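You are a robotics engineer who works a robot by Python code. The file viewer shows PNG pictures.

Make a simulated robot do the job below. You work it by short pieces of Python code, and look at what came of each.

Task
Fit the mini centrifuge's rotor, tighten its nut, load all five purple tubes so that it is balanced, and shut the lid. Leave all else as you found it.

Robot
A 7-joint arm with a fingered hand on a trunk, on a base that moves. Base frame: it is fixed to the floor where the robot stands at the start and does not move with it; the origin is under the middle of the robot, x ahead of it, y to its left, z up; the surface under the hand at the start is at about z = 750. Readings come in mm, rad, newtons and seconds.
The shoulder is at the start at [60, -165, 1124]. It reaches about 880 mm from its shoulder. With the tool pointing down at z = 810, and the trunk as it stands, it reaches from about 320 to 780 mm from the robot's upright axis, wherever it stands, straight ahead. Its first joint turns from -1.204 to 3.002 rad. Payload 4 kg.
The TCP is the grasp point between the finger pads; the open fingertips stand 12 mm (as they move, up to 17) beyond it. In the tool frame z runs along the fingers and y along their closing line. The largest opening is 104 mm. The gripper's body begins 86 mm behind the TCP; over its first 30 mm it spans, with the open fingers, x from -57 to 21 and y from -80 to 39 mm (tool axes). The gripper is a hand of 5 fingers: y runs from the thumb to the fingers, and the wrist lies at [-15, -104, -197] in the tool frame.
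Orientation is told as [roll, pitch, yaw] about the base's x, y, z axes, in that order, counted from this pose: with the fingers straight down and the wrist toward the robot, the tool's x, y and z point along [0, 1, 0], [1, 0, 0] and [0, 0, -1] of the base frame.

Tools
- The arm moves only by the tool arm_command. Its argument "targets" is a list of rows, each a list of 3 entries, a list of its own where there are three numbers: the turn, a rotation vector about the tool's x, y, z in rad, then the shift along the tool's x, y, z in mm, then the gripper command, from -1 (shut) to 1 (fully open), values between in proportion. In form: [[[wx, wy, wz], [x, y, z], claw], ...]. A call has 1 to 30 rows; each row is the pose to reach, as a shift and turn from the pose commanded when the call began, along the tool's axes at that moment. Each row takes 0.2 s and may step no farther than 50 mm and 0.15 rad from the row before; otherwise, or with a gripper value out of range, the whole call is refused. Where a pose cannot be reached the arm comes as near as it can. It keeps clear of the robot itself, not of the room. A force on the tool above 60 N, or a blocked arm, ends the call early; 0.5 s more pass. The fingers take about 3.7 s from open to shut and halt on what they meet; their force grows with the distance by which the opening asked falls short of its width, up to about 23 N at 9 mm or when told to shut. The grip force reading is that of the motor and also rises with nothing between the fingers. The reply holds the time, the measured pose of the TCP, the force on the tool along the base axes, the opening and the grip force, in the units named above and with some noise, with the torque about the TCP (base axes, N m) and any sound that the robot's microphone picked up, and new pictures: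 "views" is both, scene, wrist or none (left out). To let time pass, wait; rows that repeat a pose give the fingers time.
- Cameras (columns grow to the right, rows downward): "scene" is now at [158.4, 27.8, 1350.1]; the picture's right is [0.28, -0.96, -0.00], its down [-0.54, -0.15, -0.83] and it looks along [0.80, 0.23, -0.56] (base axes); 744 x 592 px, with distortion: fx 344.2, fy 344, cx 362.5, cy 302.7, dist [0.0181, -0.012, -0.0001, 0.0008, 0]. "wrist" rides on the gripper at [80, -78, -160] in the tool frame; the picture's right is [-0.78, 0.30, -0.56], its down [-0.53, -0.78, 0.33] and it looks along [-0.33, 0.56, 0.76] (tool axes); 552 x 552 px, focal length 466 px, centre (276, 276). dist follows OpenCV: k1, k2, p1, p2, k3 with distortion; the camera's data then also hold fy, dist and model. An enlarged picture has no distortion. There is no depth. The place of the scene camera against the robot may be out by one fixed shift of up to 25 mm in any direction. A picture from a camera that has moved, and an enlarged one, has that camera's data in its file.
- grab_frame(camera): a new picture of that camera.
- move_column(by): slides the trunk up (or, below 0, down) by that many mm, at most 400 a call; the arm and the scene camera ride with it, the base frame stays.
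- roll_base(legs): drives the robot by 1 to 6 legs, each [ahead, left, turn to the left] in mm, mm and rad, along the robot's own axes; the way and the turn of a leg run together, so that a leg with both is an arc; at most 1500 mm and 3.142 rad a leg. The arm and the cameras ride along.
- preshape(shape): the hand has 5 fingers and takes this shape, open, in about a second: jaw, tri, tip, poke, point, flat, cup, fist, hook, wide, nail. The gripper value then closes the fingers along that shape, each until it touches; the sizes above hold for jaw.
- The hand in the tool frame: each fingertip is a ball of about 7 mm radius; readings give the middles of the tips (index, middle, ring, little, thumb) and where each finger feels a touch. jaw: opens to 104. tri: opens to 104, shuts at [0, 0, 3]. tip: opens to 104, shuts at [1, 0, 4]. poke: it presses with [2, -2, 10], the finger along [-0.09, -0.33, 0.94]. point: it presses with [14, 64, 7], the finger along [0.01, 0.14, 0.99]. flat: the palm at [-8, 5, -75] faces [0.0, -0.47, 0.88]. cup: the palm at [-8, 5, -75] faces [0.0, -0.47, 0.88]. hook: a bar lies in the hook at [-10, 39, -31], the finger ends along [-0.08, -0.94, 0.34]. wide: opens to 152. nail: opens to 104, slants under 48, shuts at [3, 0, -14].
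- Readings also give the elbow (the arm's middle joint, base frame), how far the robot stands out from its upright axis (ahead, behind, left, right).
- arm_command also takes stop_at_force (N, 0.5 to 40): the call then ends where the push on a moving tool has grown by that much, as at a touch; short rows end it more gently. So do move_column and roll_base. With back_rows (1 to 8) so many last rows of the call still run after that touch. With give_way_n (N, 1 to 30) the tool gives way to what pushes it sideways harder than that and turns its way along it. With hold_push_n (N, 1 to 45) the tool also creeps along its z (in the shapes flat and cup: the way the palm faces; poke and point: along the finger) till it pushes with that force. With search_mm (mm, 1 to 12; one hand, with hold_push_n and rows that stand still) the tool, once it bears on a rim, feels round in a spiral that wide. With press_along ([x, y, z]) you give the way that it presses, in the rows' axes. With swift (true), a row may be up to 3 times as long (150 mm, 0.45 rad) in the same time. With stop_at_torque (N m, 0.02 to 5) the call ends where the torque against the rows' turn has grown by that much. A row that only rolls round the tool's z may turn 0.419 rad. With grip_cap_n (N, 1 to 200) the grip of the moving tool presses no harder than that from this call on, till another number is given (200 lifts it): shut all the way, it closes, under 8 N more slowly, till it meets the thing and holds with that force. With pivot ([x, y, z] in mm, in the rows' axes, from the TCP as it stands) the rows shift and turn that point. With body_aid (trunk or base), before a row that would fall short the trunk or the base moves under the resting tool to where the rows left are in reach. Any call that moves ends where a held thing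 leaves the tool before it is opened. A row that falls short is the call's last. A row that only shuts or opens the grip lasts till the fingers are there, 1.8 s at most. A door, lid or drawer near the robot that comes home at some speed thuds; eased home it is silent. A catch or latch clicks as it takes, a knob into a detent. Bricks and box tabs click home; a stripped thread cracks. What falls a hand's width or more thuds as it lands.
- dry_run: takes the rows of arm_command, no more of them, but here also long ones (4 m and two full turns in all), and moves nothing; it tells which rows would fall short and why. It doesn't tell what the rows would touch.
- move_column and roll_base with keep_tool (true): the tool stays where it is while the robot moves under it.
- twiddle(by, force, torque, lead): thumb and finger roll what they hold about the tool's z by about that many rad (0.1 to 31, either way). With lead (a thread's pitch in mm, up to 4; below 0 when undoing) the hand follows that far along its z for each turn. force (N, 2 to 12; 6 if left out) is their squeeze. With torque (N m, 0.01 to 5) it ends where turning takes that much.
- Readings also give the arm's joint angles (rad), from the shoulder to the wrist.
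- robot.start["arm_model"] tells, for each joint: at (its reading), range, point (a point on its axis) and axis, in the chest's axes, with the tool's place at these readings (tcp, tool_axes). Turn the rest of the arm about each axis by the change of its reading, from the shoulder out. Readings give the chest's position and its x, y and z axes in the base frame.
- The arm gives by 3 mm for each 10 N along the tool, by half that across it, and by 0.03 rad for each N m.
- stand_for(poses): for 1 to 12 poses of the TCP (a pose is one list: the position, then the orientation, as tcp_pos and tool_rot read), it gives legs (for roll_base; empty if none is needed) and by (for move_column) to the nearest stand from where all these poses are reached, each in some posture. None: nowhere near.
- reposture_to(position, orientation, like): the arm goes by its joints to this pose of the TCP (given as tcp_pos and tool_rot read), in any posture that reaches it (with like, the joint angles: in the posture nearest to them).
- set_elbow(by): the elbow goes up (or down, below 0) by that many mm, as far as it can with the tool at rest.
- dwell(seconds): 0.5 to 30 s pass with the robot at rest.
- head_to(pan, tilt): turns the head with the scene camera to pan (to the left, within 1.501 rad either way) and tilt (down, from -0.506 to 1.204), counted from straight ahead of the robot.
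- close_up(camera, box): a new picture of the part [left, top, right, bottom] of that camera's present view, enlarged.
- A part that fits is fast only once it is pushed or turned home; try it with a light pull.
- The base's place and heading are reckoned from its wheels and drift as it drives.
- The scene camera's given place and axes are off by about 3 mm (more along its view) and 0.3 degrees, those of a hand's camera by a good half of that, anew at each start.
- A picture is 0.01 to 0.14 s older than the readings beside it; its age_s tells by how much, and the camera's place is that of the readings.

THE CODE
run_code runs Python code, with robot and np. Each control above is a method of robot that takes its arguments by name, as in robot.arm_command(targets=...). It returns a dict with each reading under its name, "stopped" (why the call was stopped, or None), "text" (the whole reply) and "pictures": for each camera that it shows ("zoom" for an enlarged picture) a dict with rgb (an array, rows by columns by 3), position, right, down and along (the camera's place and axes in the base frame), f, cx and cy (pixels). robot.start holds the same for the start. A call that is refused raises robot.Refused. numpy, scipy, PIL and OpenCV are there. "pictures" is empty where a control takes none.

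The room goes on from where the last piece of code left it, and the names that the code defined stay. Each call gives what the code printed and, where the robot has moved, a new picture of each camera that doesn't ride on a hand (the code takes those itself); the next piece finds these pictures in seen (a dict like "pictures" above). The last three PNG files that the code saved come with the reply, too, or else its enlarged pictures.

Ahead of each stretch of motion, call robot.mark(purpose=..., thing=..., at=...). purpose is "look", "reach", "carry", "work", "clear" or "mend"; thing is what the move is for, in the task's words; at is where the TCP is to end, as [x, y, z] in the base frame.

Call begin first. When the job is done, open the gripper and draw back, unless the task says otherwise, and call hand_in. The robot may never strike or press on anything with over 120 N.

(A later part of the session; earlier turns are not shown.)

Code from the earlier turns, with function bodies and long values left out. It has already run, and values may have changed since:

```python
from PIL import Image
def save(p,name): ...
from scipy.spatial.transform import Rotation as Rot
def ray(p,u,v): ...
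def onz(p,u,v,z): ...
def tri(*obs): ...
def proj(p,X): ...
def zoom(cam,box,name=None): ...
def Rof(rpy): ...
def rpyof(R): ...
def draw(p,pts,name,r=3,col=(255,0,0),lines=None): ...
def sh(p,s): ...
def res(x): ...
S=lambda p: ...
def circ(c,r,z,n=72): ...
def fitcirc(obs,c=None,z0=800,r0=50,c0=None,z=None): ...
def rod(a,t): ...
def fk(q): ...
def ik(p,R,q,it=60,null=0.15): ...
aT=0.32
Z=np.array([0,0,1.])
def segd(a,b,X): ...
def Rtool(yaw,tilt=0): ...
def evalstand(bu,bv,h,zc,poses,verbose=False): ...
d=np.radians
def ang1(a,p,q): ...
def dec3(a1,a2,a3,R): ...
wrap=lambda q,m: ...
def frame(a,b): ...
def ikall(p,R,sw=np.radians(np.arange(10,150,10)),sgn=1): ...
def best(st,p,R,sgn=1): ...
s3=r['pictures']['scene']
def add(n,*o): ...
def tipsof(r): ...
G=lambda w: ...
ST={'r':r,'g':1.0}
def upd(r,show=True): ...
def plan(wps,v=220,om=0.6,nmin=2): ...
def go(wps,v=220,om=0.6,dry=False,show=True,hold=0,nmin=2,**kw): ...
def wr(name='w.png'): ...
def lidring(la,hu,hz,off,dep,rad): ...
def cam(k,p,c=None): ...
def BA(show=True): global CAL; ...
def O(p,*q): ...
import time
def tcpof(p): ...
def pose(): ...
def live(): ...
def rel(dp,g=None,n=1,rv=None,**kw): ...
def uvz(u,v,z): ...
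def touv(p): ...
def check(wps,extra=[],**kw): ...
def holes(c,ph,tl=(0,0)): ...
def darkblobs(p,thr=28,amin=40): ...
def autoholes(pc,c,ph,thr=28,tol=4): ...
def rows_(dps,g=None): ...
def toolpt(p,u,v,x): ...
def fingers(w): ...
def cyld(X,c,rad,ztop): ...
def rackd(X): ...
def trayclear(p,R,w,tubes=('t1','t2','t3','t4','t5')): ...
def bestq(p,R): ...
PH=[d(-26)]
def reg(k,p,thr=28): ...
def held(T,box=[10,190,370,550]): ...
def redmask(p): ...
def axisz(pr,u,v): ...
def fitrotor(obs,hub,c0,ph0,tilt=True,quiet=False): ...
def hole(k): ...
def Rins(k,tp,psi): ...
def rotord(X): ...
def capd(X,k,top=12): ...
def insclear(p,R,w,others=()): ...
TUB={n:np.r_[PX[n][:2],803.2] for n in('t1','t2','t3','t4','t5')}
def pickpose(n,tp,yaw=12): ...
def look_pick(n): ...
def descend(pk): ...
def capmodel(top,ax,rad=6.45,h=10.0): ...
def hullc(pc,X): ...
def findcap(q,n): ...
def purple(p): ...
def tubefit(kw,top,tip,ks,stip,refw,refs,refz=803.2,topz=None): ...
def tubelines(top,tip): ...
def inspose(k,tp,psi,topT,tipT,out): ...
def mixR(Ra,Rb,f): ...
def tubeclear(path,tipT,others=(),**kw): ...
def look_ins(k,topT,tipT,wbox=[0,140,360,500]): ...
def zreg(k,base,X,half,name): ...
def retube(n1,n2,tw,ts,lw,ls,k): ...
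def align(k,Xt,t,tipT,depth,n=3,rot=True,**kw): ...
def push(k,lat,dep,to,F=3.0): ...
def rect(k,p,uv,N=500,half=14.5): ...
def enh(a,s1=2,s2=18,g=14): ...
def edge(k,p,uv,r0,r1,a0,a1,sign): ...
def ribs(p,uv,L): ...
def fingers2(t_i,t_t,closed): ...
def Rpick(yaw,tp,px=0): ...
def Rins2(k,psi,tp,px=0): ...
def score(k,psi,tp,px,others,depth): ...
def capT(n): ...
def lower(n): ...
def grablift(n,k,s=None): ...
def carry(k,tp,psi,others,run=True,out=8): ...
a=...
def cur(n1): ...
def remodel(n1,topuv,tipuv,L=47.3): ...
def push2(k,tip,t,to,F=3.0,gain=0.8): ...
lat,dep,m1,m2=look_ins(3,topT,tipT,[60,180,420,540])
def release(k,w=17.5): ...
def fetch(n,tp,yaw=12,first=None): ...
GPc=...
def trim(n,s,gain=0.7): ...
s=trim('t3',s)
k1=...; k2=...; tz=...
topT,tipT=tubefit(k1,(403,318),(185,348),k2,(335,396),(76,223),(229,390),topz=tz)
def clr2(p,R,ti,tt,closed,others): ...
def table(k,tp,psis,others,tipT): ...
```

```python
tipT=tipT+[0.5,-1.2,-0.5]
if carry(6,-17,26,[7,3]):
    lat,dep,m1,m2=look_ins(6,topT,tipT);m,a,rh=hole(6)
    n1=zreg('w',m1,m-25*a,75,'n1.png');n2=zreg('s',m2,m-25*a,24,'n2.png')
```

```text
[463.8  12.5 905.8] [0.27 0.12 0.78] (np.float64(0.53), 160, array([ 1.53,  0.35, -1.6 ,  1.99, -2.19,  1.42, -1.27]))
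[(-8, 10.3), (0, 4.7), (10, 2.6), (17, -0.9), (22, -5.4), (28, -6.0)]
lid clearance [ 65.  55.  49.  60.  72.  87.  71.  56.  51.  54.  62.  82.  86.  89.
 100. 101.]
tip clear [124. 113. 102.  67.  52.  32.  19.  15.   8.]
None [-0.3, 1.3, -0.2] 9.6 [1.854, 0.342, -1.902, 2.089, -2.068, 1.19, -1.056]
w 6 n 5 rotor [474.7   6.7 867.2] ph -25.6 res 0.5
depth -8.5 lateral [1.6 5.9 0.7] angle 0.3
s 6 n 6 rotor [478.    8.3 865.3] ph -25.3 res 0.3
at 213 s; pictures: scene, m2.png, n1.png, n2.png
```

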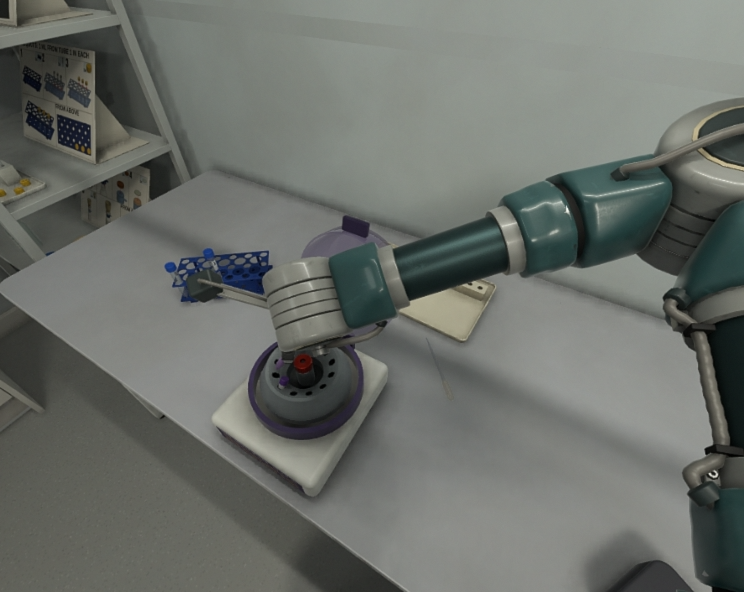

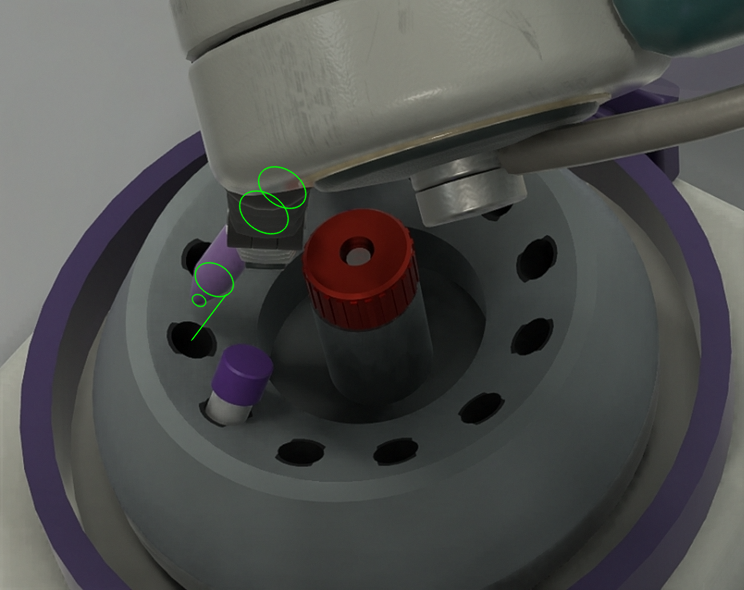

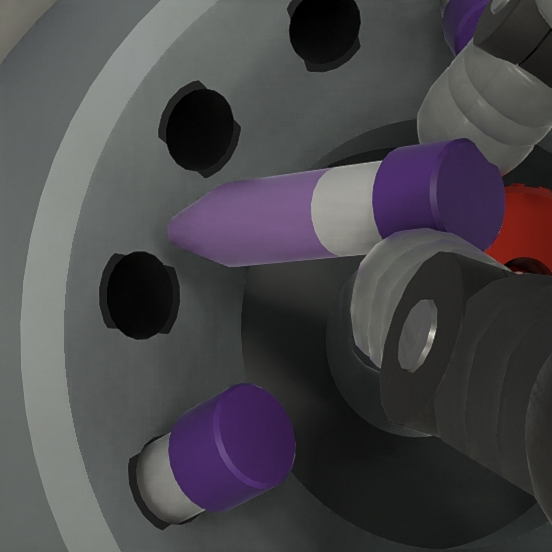

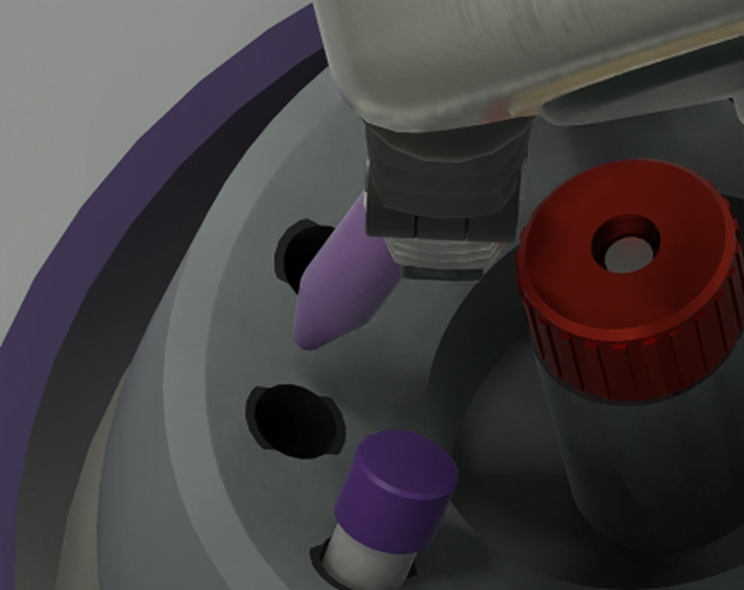

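```python
def remodel2(n1,n2,topuv,tipuv,stip):
    top,tip,t=cur(n1);o,d1_=ray(n1,*topuv);top2=o+d1_*((top-o)@d1_);tip2,e=tri((n1,*tipuv),(n2,*stip));print('tip moved',(tip2-tip).round(1),e,'top moved',(top2-top).round(1),'L',np.linalg.norm(tip2-top2).round(1))
    pp,RR=tcpof(n1['raw']);return RR.T@(top2-n1['off']-pp),RR.T@(tip2-n1['off']-pp)
topT,tipT=remodel2(n1,n2,(471,195),(178,231),(309,338));top,tip,t=cur(n1)
e=tip-m;print(e@a,e-(e@a)*a,t-a);tipeff=m+(e@a)*a+0.8*(e-(e@a)*a)
r=align(6,tipeff,t,tipT,-1.0,n=4);time.sleep(0.3);print(r['wrist_force'],r.get('touch'))
lat,dep,m1,m2=look_ins(6,topT,tipT);n1=zreg('w',m1,m-20*a,75,'n1.png');n2=zreg('s',m2,m-20*a,24,'n2.png')
```

```text
tip moved [ 0.5  1.6 -1.8] [0.1, 0.1] top moved [0.  0.1 0. ] L 48.8
-6.929353668781682 [2.98358885 7.05974699 0.22380578] [ 0.02961176  0.01905596 -0.01219564]
[0.3, -1.0, 0.7] [[1.5, 5.7, 3.6], None, None, None, [1.3, -7.2, 3.1]]
w 4 n 4 rotor [474.4   5.4 866.7] ph -25.4 res 0.3
depth 1.1 lateral [-1.  -1.   0.3] angle 0.1
s 6 n 5 rotor [478.    8.3 865.3] ph -25.3 res 0.4
at 214 s; pictures: scene, m2.png, n1.png, n2.png
```

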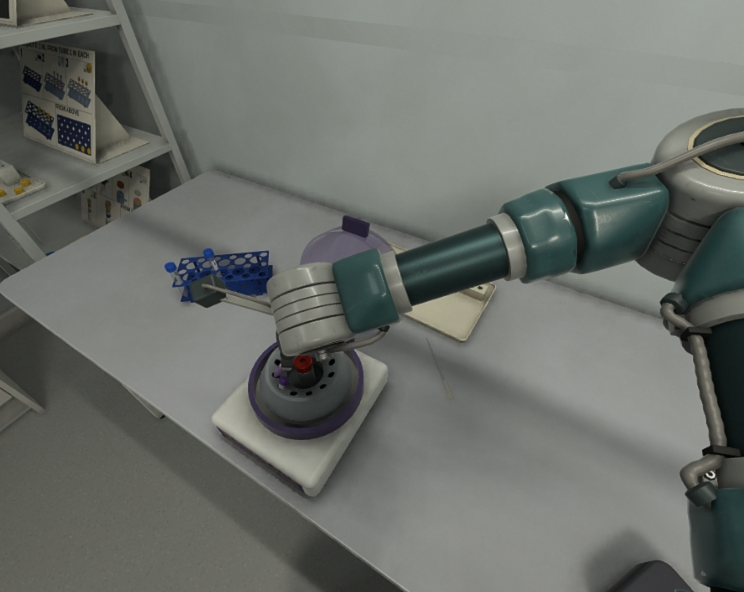

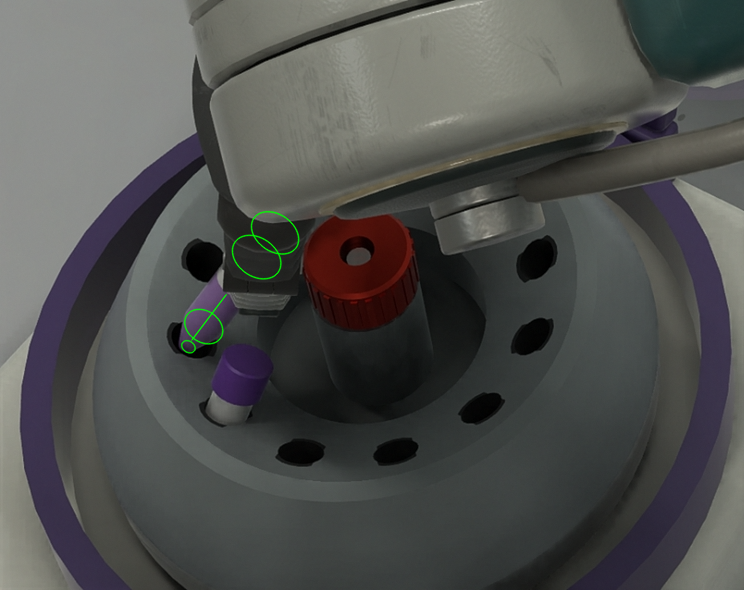

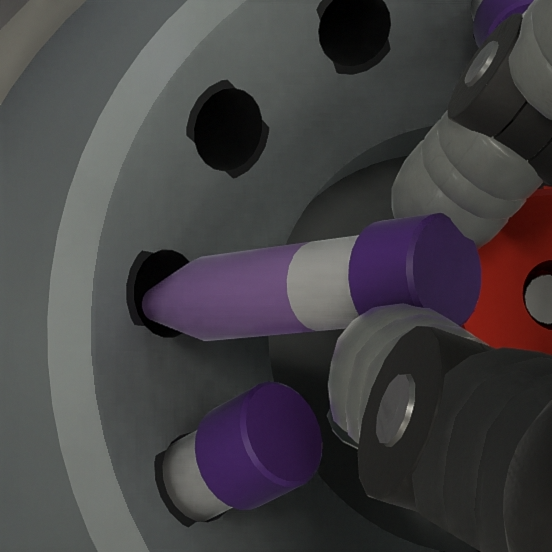

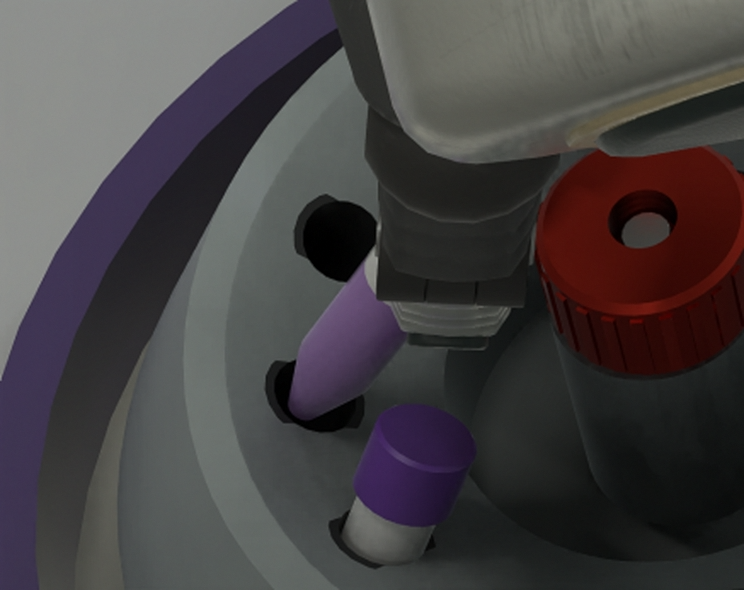

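```python
def push3(k,n1,to,roll,others,d0=6,F=2.5,gain=0.7,run=True):
    top,tip,t=cur(n1);m,a,rh=hole(k);p,R=pose();e=tip-m;dep=e@a;lat=e-dep*a;n=int(np.ceil((to-dep)/2.2));rows=[];cl=[]
    for i in range(n):
        dd=dep+(to-dep)*(i+1)/n;Q=Rot.from_rotvec(-a*d(roll)*np.clip((dd-d0)/(to-1.5-d0),0,1))*Rot.from_rotvec(np.cross(t,a)*min(1,(i+1)/2))
        rows.append([(R.T@Q.as_rotvec()).tolist(),(R.T@(-lat*gain+a*(dd-dep))).tolist(),ST['g']])
        R2=Q.as_matrix()@R;p2=m+dd*a-R2@tipT-[1.3,0.6,-0.6];c=clr2(p2,R2,10.3,12.2,True,others);cl.append((round(dd),round(float(c[0]),1),c[1]))
    print(cl,clr2(p2,R2,14.5,16,False,others))
    t_=robot.dry_run(targets=[[rv,(np.array(s)+tipT-Rot.from_rotvec(rv).apply(tipT)).tolist(),g] for rv,s,g in rows])['text'];print(t_[:60])
    if run and t_.startswith('every'):
        r=upd(robot.arm_command(targets=rows,pivot=list(map(float,tipT)),stop_at_force=F));time.sleep(0.3)
push3(6,n1,20,-18,[7,3])
lat,dep,m1,m2=look_ins(6,topT,tipT,[60,140,420,500]);n1=zreg('w',m1,m-12*a,75,'n1.png');n2=zreg('s',m2,m-12*a,24,'n2.png')
```

```text
[(3, 3.6, 'idx1/rot'), (5, 2.8, 'idx1/rot'), (7, 1.9, 'idx1/rot'), (9, 1.4, 'idx1/rot'), (12, 1.3, 'idx1/rot'), (14, 1.3, 'idx1/rot'), (16, 1.3, 'idx1/rot'), (18, 1.2, 'idx1/rot'), (20, 0.6, 'nail/cap')] (np.float64(1.4366421554356492), 'th/cap')
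every row is in reach
fingertips at the last pose, as now be
stopped None t 215.9 pos [449.9, 16.8, 883.7] rot [0.192, 0.311, 0.518] F [0.0, 0.3, -0.3] M [0.0, -0.05, -0.01] w 9.8 gf 7.5
   q [1.808, 0.243, -1.881, 1.951, -1.838, 1.276, -0.937] elb [671.5, -246.4, 1195.9] tips [[2.0, 9.6, 4.5], [-7.9, -2.8, -58.8], [-24.7, -4.3, -66.1], [-37.1, -4.3, -69.6], [-0.4, -11.8, 3.1]]
   >> touch: [[1.2, 6.0, 3.9], -, -, -, [0.7, -6.8, 2.7]]
   >> joints allow a turn about the tool's z of: [5.934, -1.222]
w 2 n 2 rotor [473.7   7.9 866.7] ph 5.6 res 0.0
depth 19.7 lateral [-0.5 -1.7 -0.2] angle 0.2
s 5 n 5 rotor [477.5   7.9 866. ] ph -24.2 res 0.1
at 216 s; pictures: scene, m2.png, n1.png, n2.png
```

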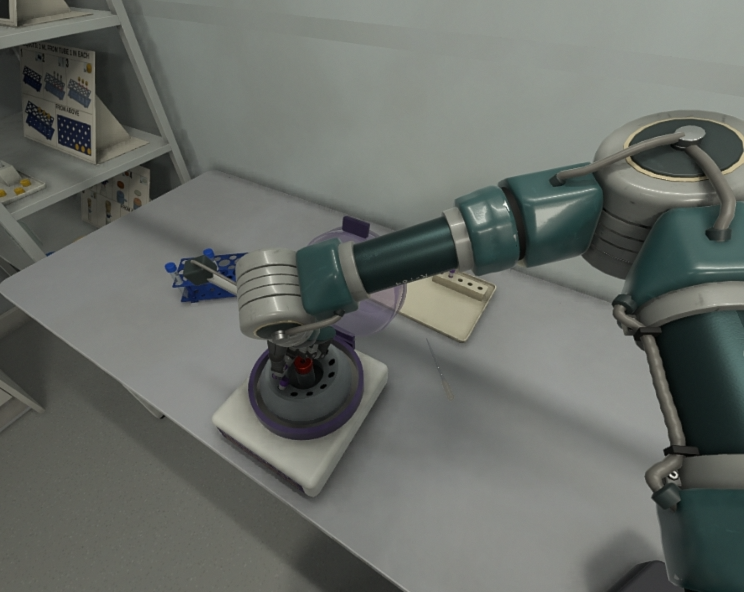

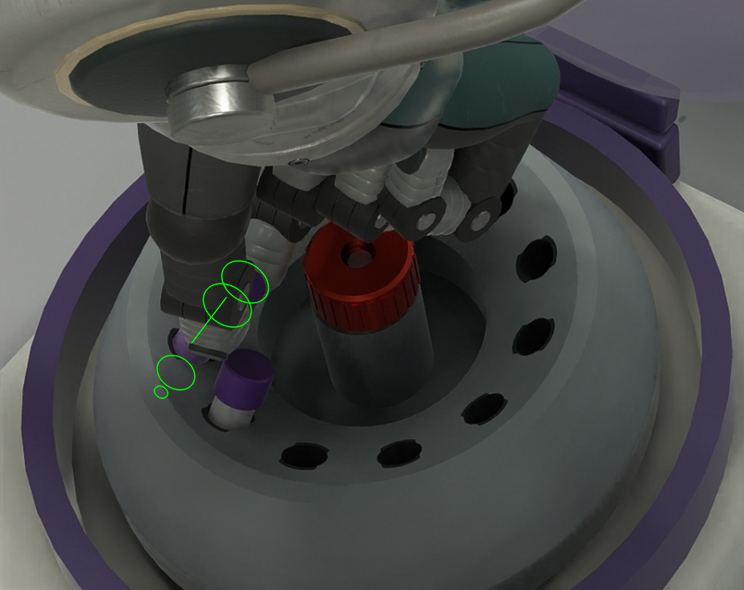

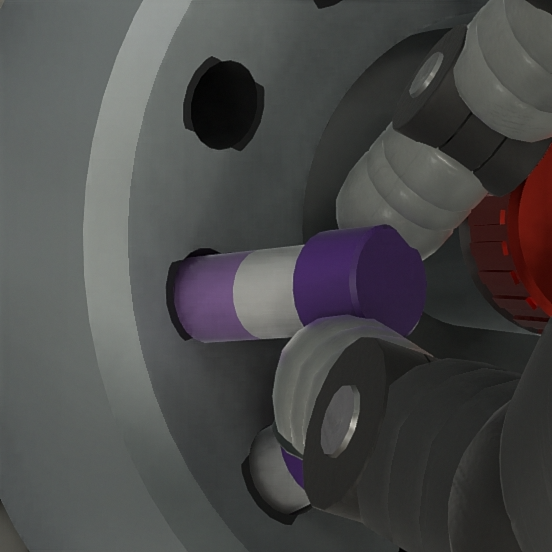

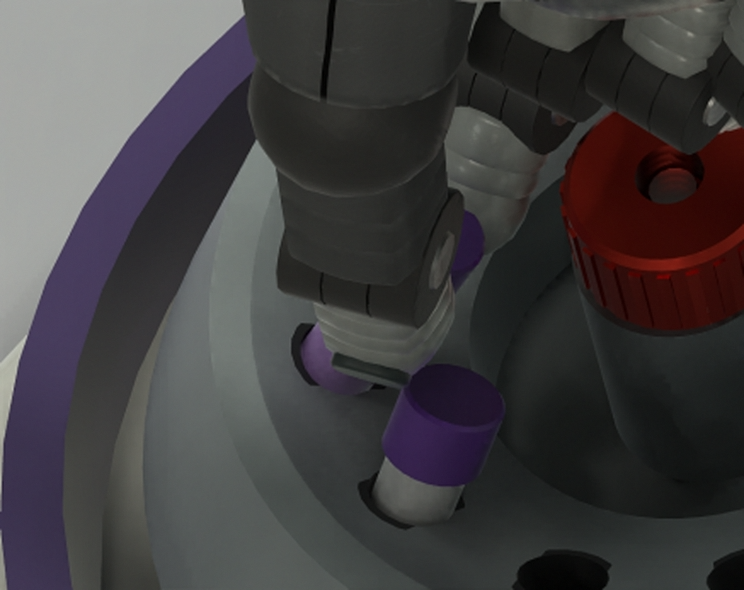

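```python
PH[0]=d(-24.3)
n1=release(6,17);n2=zreg('s',m2,m-12*a,24,'n2.png')
p,R=pose()
def bestout(p,R,others):
    o=[]
    for dx in np.arange(-0.8,0.81,0.2):
        for dy in np.arange(-0.8,0.81,0.2):
            v=np.array([dx,dy,1.]);v/=np.linalg.norm(v);c=[clr2(p+v*s,R,15.5,17,False,others)[0] for s in(3,6,10,15,22)];o.append((min(c)-0.8*np.hypot(dx,dy),v,np.round(c,1)))
    b=max(o,key=lambda x:x[0]);print(b);return b[1]
vout=bestout(p,R,[7,6,3])
```

```text
17.0 [0.6, 15.6, 4.0] [0.1, -16.2, 1.8] None None
(np.float64(3.1303665777486533), array([-0.15430335,  0.6172134 ,  0.77151675]), array([ 3.8,  5.4,  7.4, 10.5, 15.7]))
at 217 s; pictures: scene, n1.png, n2.png
```

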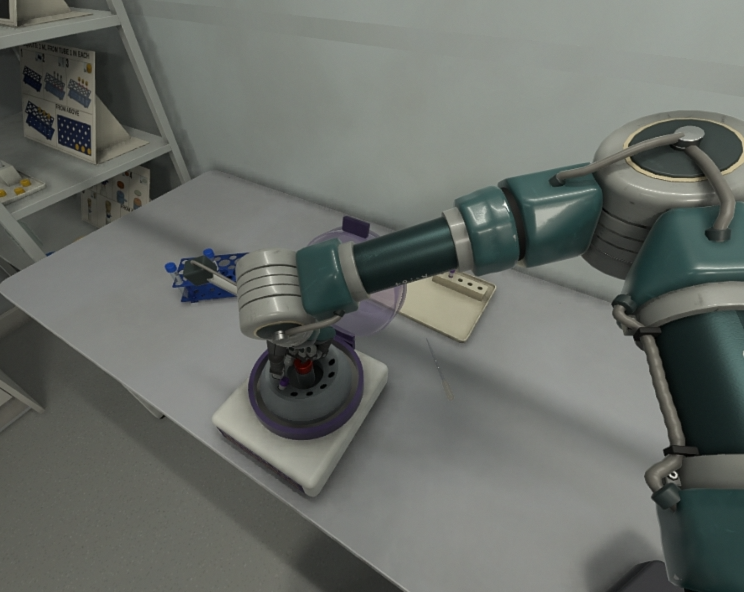

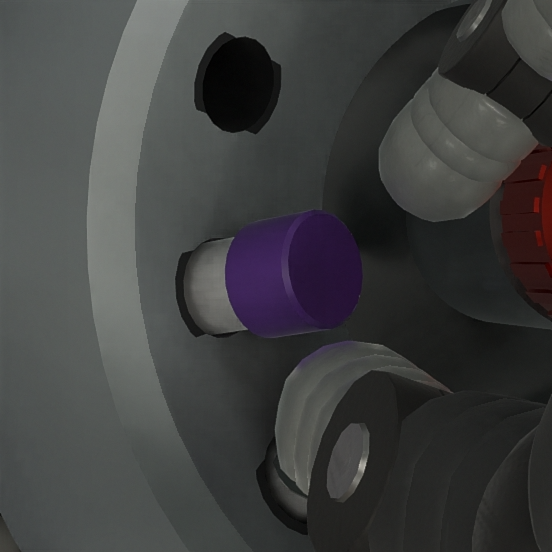

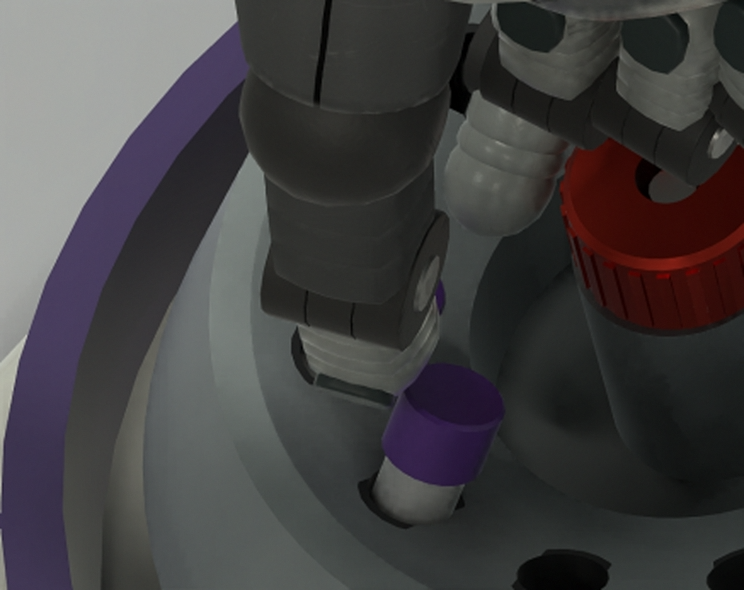

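```python
p,R=pose();pk,Rk=fetch('t2',8,yaw=8,first=(p+np.array([0,8,27]),R))
if pk is not None:
    k1,k2=look_pick('t2');capT('t2');k3=zoom('scene',[250,320,370,420],'k3.png');k3r=reg('s',k3)
```

```text
lid clearance [ 93. 106.  87.  67.  50.  47.  47.  55.  70.  89.  83.  78.  72.  79.
  91.  98. 100.]
None [0.4, 0.1, -0.5]
live [907.1  39.3 824.1] [ 0.1378 -0.0049  0.4614]
aim [904.1  39.9 802. ]
cap [903.4  39.6 803.2] area 0.81 in tool [-1.6 -3.2 25.5]
s 9 n 9 rotor [477.6   7.9 866.1] ph -24.3 res 0.3
at 222 s; pictures: scene, k2.png, k1.png, k3.png
```

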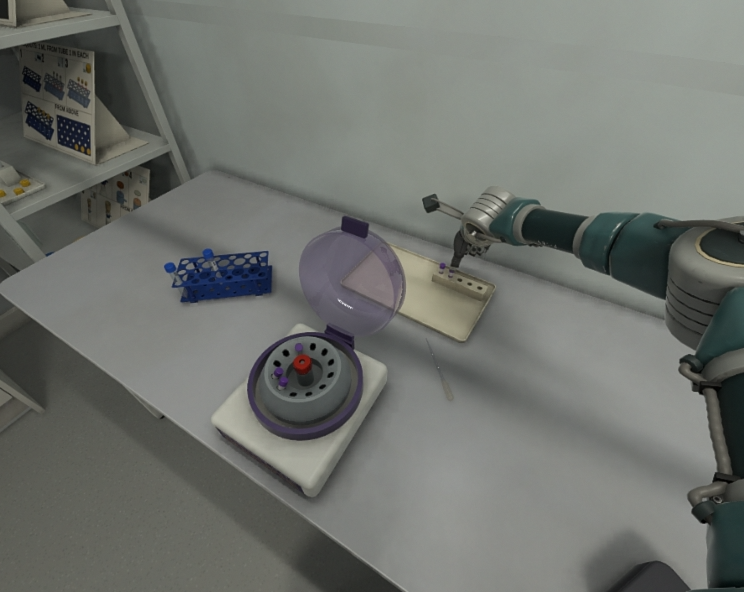

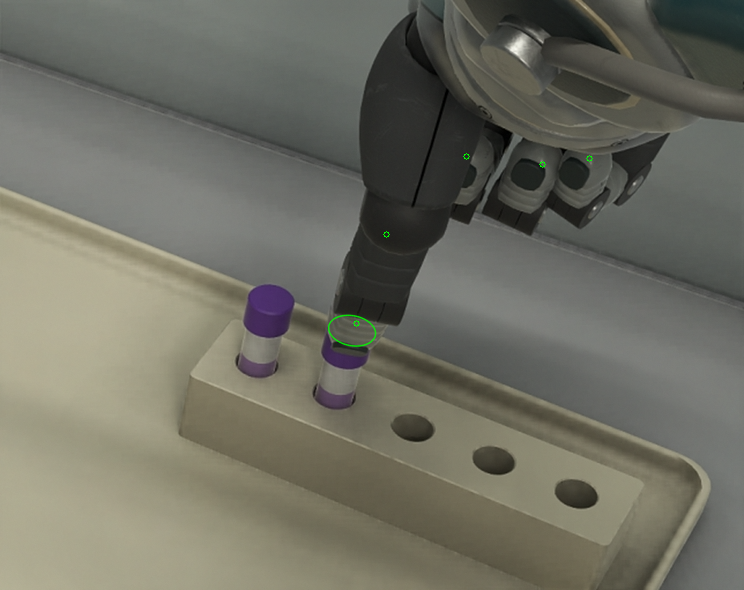

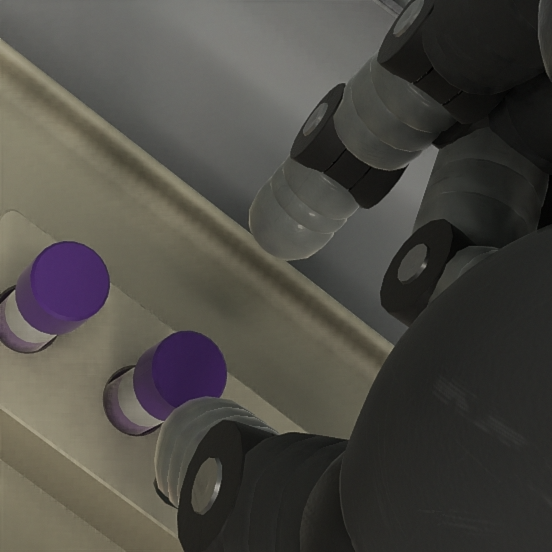

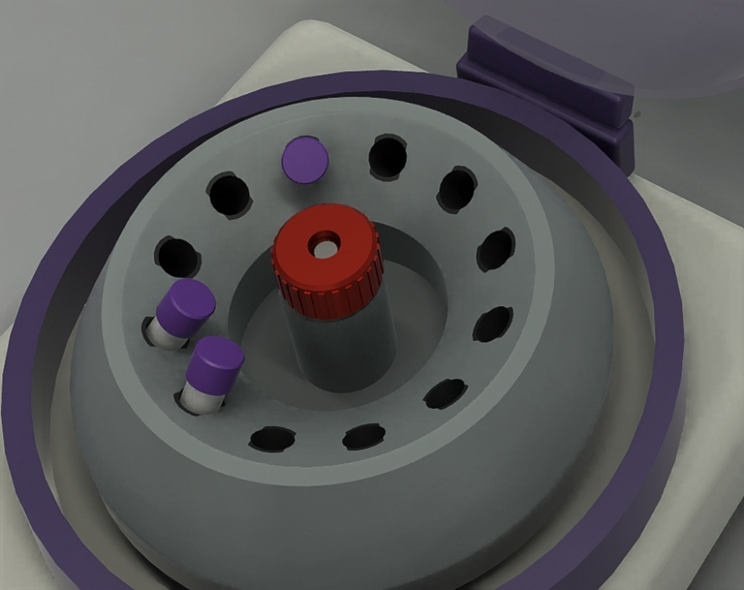

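```python
def capT2(q,uv):
    pp,RR=tcpof(q);X=onz(cam('w',q),*uv,803.2);s=RR.T@(X-4.6*Z-pp);print('cap',X.round(1),s.round(1));return s
GPc=np.array([0.8,-0.6,4.3])
s=capT2(k1,(190,367))-GPc;p,R=pose();e=R@s;print(e)
r=upd(robot.arm_command(targets=rows_([[0.7*e[0],0.7*e[1],e[2]*f] for f in(0.25,0.55,0.85,1)])),False);time.sleep(0.3);print(r.get('touch'))
k1=zoom('wrist',[170,250,370,450],'k1.png');findcap(k1,'t2')
```

```text
cap [902.9  39.7 803.2] [-1.3 -3.6 25.5]
[ -2.97542129  -0.53315523 -21.29862851]
None
cap [903.8  39.6 803.2] area 0.84 in tool [ 1.2 -1.4  4.6]
at 223 s; pictures: scene, k1.png
```

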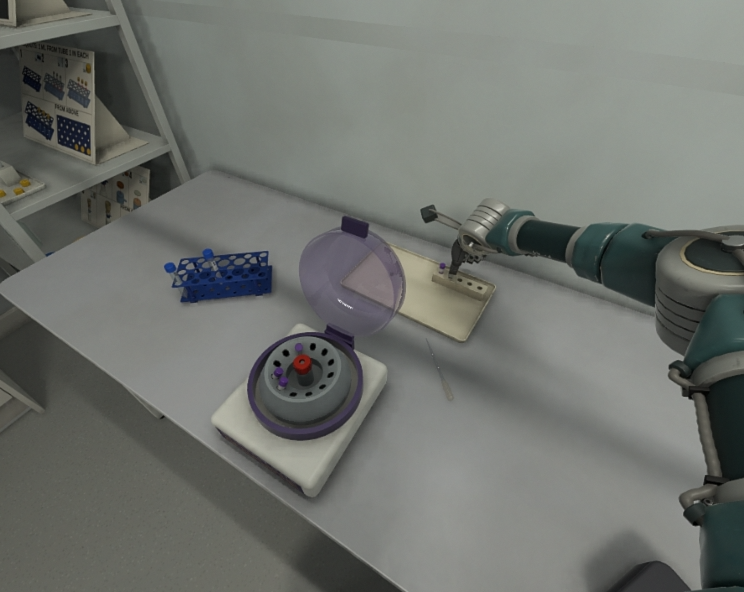

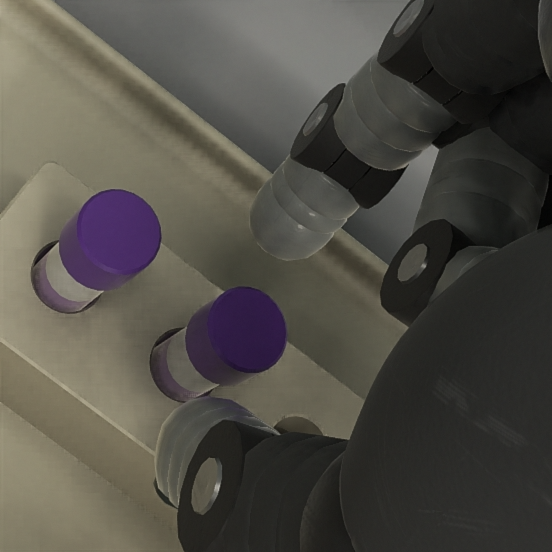

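```python
s=capT2(k1,(246,328))-GPc
if abs(s[0])<1.3 and abs(s[1])<2: k1,k2,tz=grablift('t2',11)
```

```text
cap [902.6  39.9 803.2] [ 1.9 -2.5  4.7]
6.2 3.5 [[0.8, 6.2, 3.6], None, None, None, [0.9, -6.8, 4.3]] [-0.6, 0.0, 1.1]
Traceback (most recent call last):
  File "code84", line 3, in <module>
    if abs(s[0])<1.3 and abs(s[1])<2: k1,k2,tz=grablift('t2',11)
                                               ~~~~~~~~^^^^^^^^^
  File "code71", line 6, in grablift
    assert 7<r['gripper_width']<14 and r['gripper_force']>5
           ^^^^^^^^^^^^^^^^^^^^^^^^^^^^^^^^^^^^^^^^^^^^^^^^
AssertionError
at 226 s; pictures: scene, k0.png
```

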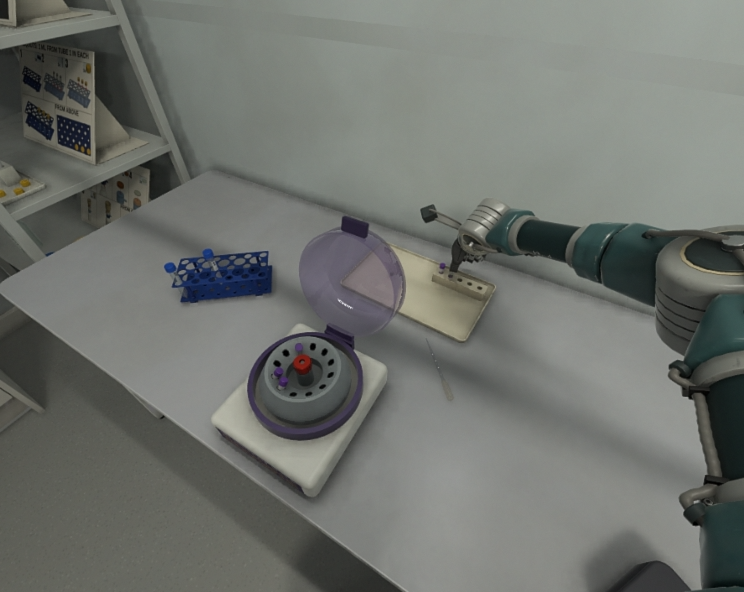

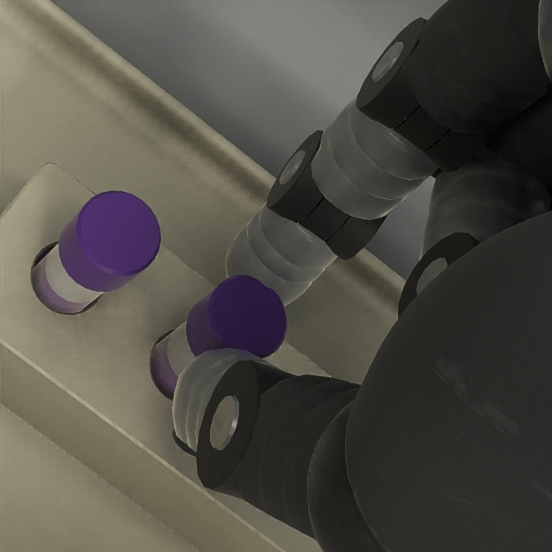

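```python
pP,RP=pose()
robot.mark(purpose='carry',thing='purple tube',at=hole(11)[0].round().tolist())
r=upd(robot.arm_command(targets=rows_([[0,0,z] for z in(1,3,7)])))
if r['gripper_force']>5.5 and r['gripper_width']>6:
    r=upd(robot.arm_command(targets=rows_([[0,0,z] for z in(5,13,23,35,47,53)])));time.sleep(0.3)
n='t2';k1=zoom('wrist',[140,280,340,480],'k1.png');c=proj(s3,TUB[n]+[0,0,30]);k2=zoom('scene',[c[0]-40,c[1]-32,c[0]+40,c[1]+32],'k2.png');tz=803.2+tcpof(k1)[0][2]-pP[2]
```

```text
stopped None t 226.5 pos [905.2, 38.0, 810.0] rot [0.14, -0.004, 0.461] F [0.3, 1.6, 0.1] M [0.02, 0.02, 0.04] w 7.6 gf 3.4
   q [1.602, 0.543, -2.059, 1.051, -1.913, 0.723, -1.876] elb [729.3, -329.9, 1126.1] tips [[0.9, 11.3, 4.1], [-9.3, -3.1, -54.8], [-24.7, -6.5, -61.8], [-35.7, -6.6, -67.9], [0.1, -13.3, 2.7]]
   >> touch: [[0.5, 5.9, 4.0], -, -, -, [0.8, -6.8, 2.8]]
   >> joints allow a turn about the tool's z of: [0.873, -0.349]
at 227 s; pictures: scene, k1.png, k2.png
```

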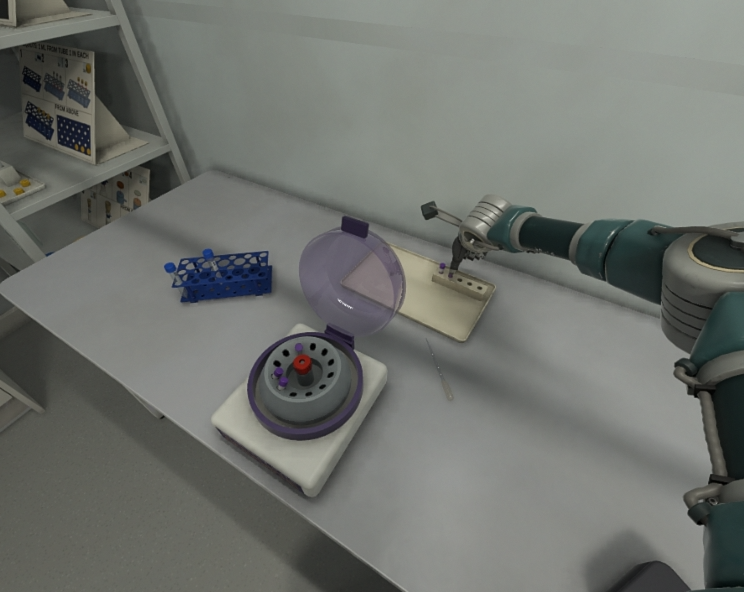

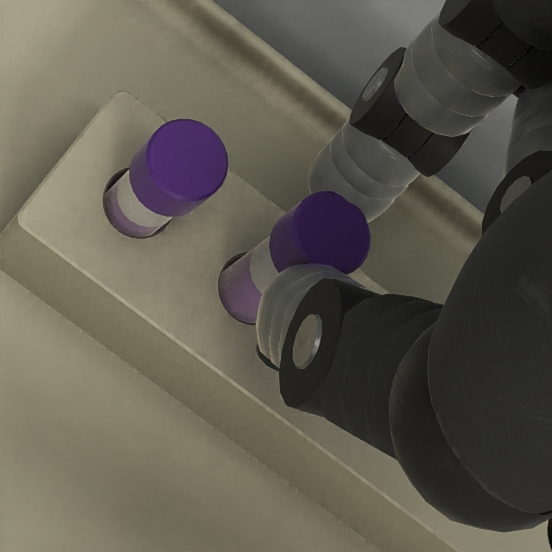

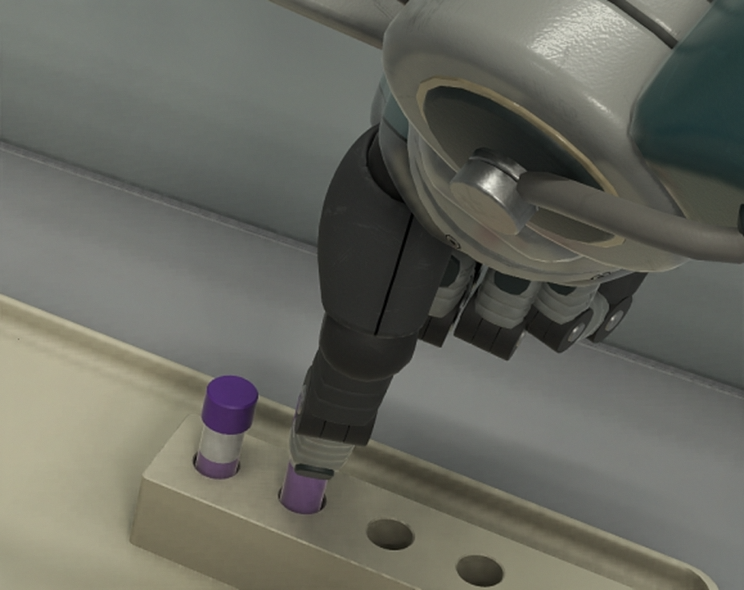

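```python
r=upd(robot.arm_command(targets=rows_([[0,0,z] for z in(2,6,13,23,35,47,53)]),grip_cap_n=9));time.sleep(0.3)
k1=zoom('wrist',[140,280,340,480],'k1.png');k2=zoom('scene',[c[0]-40,c[1]-32,c[0]+40,c[1]+32],'k2.png');tz=803.2+tcpof(k1)[0][2]-pP[2]
```

```text
stopped None t 228.3 pos [904.8, 40.6, 863.5] rot [0.14, -0.004, 0.461] F [-0.2, -0.6, -0.6] M [-0.02, 0.02, -0.04] w 8.0 gf 4.5
   q [1.689, 0.571, -2.03, 1.101, -1.864, 0.81, -1.929] elb [731.7, -337.7, 1148.5] tips [[0.9, 11.3, 4.1], [-9.3, -3.1, -54.8], [-24.7, -6.5, -61.8], [-36.7, -5.8, -68.7], [0.1, -13.3, 2.7]]
   >> touch: [[0.9, 6.0, 4.1], -, -, -, [1.0, -7.2, 3.1]]
   >> joints allow a turn about the tool's z of: [1.047, -0.524]
at 228 s; pictures: scene, k1.png, k2.png
```

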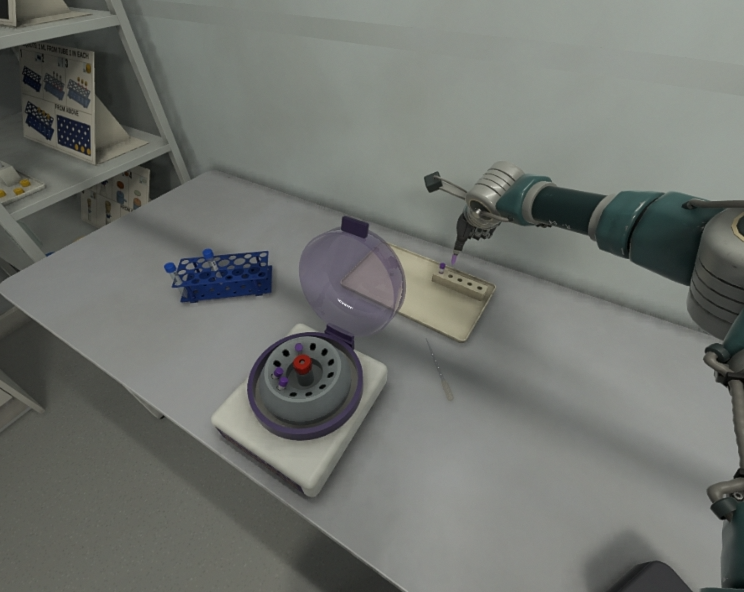

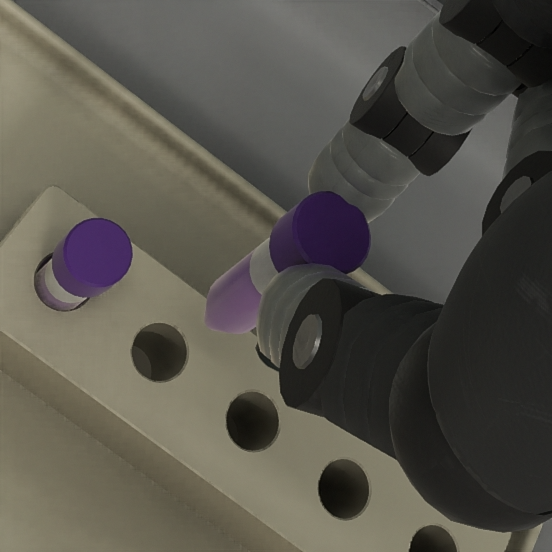

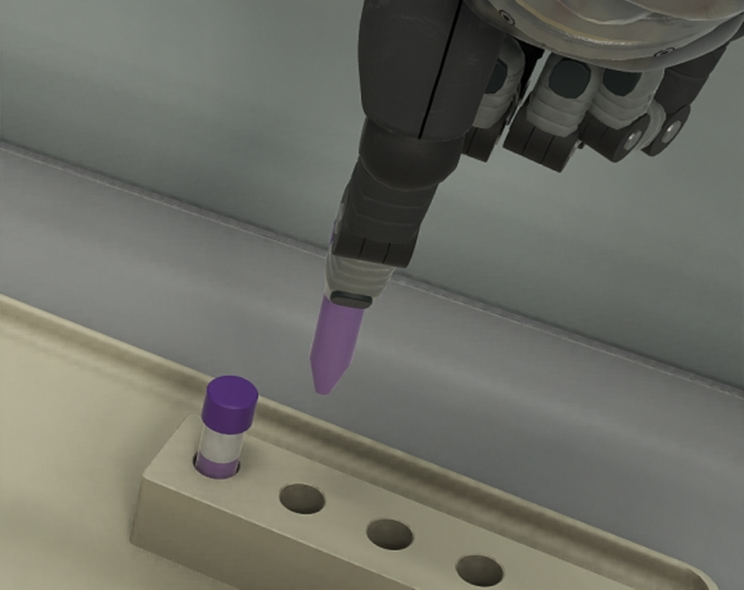

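```python
topT,tipT=tubefit(k1,(331,232),(216,319),k2,(322,388),(98,252),(233,392),topz=tz);print(topT,tipT)
table(11,8,range(15,56,10),[7,3,6],tipT)
ok=carry(11,8,36,[7,3,6],run=False)
p,R=pose();pe,Re=inspose(11,8,36,topT,tipT,-28)
print(ok,robot.dry_run(targets=[[Rot.from_matrix(R.T@Rx).as_rotvec().tolist(),(R.T@(px-p)).tolist(),-1] for px,Rx in[(uvz(80,-155,970),Rtool(aT+d(8),d(-5))),inspose(11,8,36,topT,tipT,25),(pe,Re)]])['text'])
```

```text
off [-1.9 -1.1  0. ] tip [898.   39.9 816.7] [0.2, 0.2] top [901.   42.  863.5] len 46.9 axis [-0.065 -0.046 -0.997]
[ 2.64250149 -0.21810562  0.66767489] [-4.31409928 -3.99625212 46.90045529]
15 [12.7, 8.6, 7.6, 9.1, 10.1, 11.1, 9.3] [(11.8, 'th/rot'), (11.1, 'nail/rot'), (8.2, 'nail/rot')] 0.22
25 [13.4, 8.7, 7.1, 8.2, 9.0, 9.7, 9.6] [(10.5, 'idx1/rot'), (11.4, 'idx1/rot'), (8.5, 'nail/rot')] 0.33
35 [12.0, 7.1, 5.3, 6.2, 6.8, 7.2, 7.4] [(7.9, 'idx1/rot'), (8.7, 'idx2/rot'), (8.9, 'idx2/rot')] 0.39
45 [10.8, 5.4, 3.4, 4.0, 4.4, 4.3, 4.6] [(5.1, 'idx1/rot'), (5.4, 'idx2/rot'), (5.8, 'idx2/rot')] 0.45
55 [9.7, 3.9, 1.5, 1.6, 1.7, 1.3, 1.7] [(2.1, 'idx1/rot'), (1.9, 'idx2/rot'), (2.5, 'idx2/rot')] 0.53
[485.3  -4.1 907.1] [-0.43  0.12  0.94] (np.float64(0.38), 199, array([ 1.92, -0.02, -1.96,  1.76, -1.81,  1.54, -1.62]))
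[(-8, 11.9), (0, 6.9), (10, 5.4), (17, 6.7), (22, 7.0), (28, 4.9)]
lid clearance [103.  95.  88.  87.  93.  96.  86.  69.  54.  51.  53.  63.  87.  99.
 105. 107. 101.  94.]
tip clear [117. 110.  85.  58.  50.  37.  20.  20.   9.]
True every row is in reach
fingertips at the last pose, as now bent (base frame): [[507.0, -13.0, 871.0], [490.0, -10.0, 930.0], [498.0, -18.0, 943.0], [506.0, -22.0, 954.0], [493.0, -32.0, 875.0]]
at 228 s; pictures: scene
```

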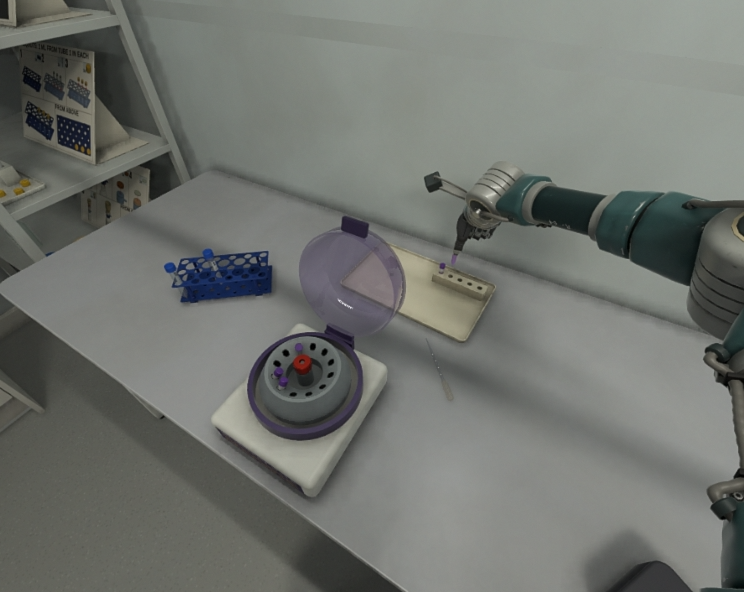

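```python
if carry(11,8,30,[7,3,6]):
    lat,dep,m1,m2=look_ins(11,topT,tipT,[0,190,360,550]);m,a,rh=hole(11)
    n1=zreg('w',m1,m-25*a,75,'n1.png');n2=zreg('s',m2,m-25*a,26,'n2.png');Image.open('m1.png').save('m1.png')
```

```text
[485.1  -4.3 907.2] [-0.45  0.06  0.85] (np.float64(0.35), 201, array([ 1.91, -0.05, -1.96,  1.74, -1.83,  1.61, -1.52]))
[(-8, 12.7), (0, 7.9), (10, 6.5), (17, 8.0), (22, 8.7), (28, 4.7)]
lid clearance [103.  95.  88.  87.  92.  96.  88.  71.  57.  51.  53.  59.  81.  98.
 106. 109. 101.  94.]
tip clear [119. 111.  93.  63.  51.  39.  20.  20.   9.]
None [0.8, 0.8, -0.3] 8.5 [1.977, -0.017, -2.0, 1.864, -1.785, 1.571, -1.443]
w 9 n 9 rotor [476.2   7.7 867.5] ph -24.5 res 1.1
depth -7.8 lateral [1.4 0.5 0.3] angle 0.2
s 7 n 7 rotor [478.    8.8 864.4] ph -24.3 res 0.8
at 233 s; pictures: scene, n1.png, n2.png, m1.png
```

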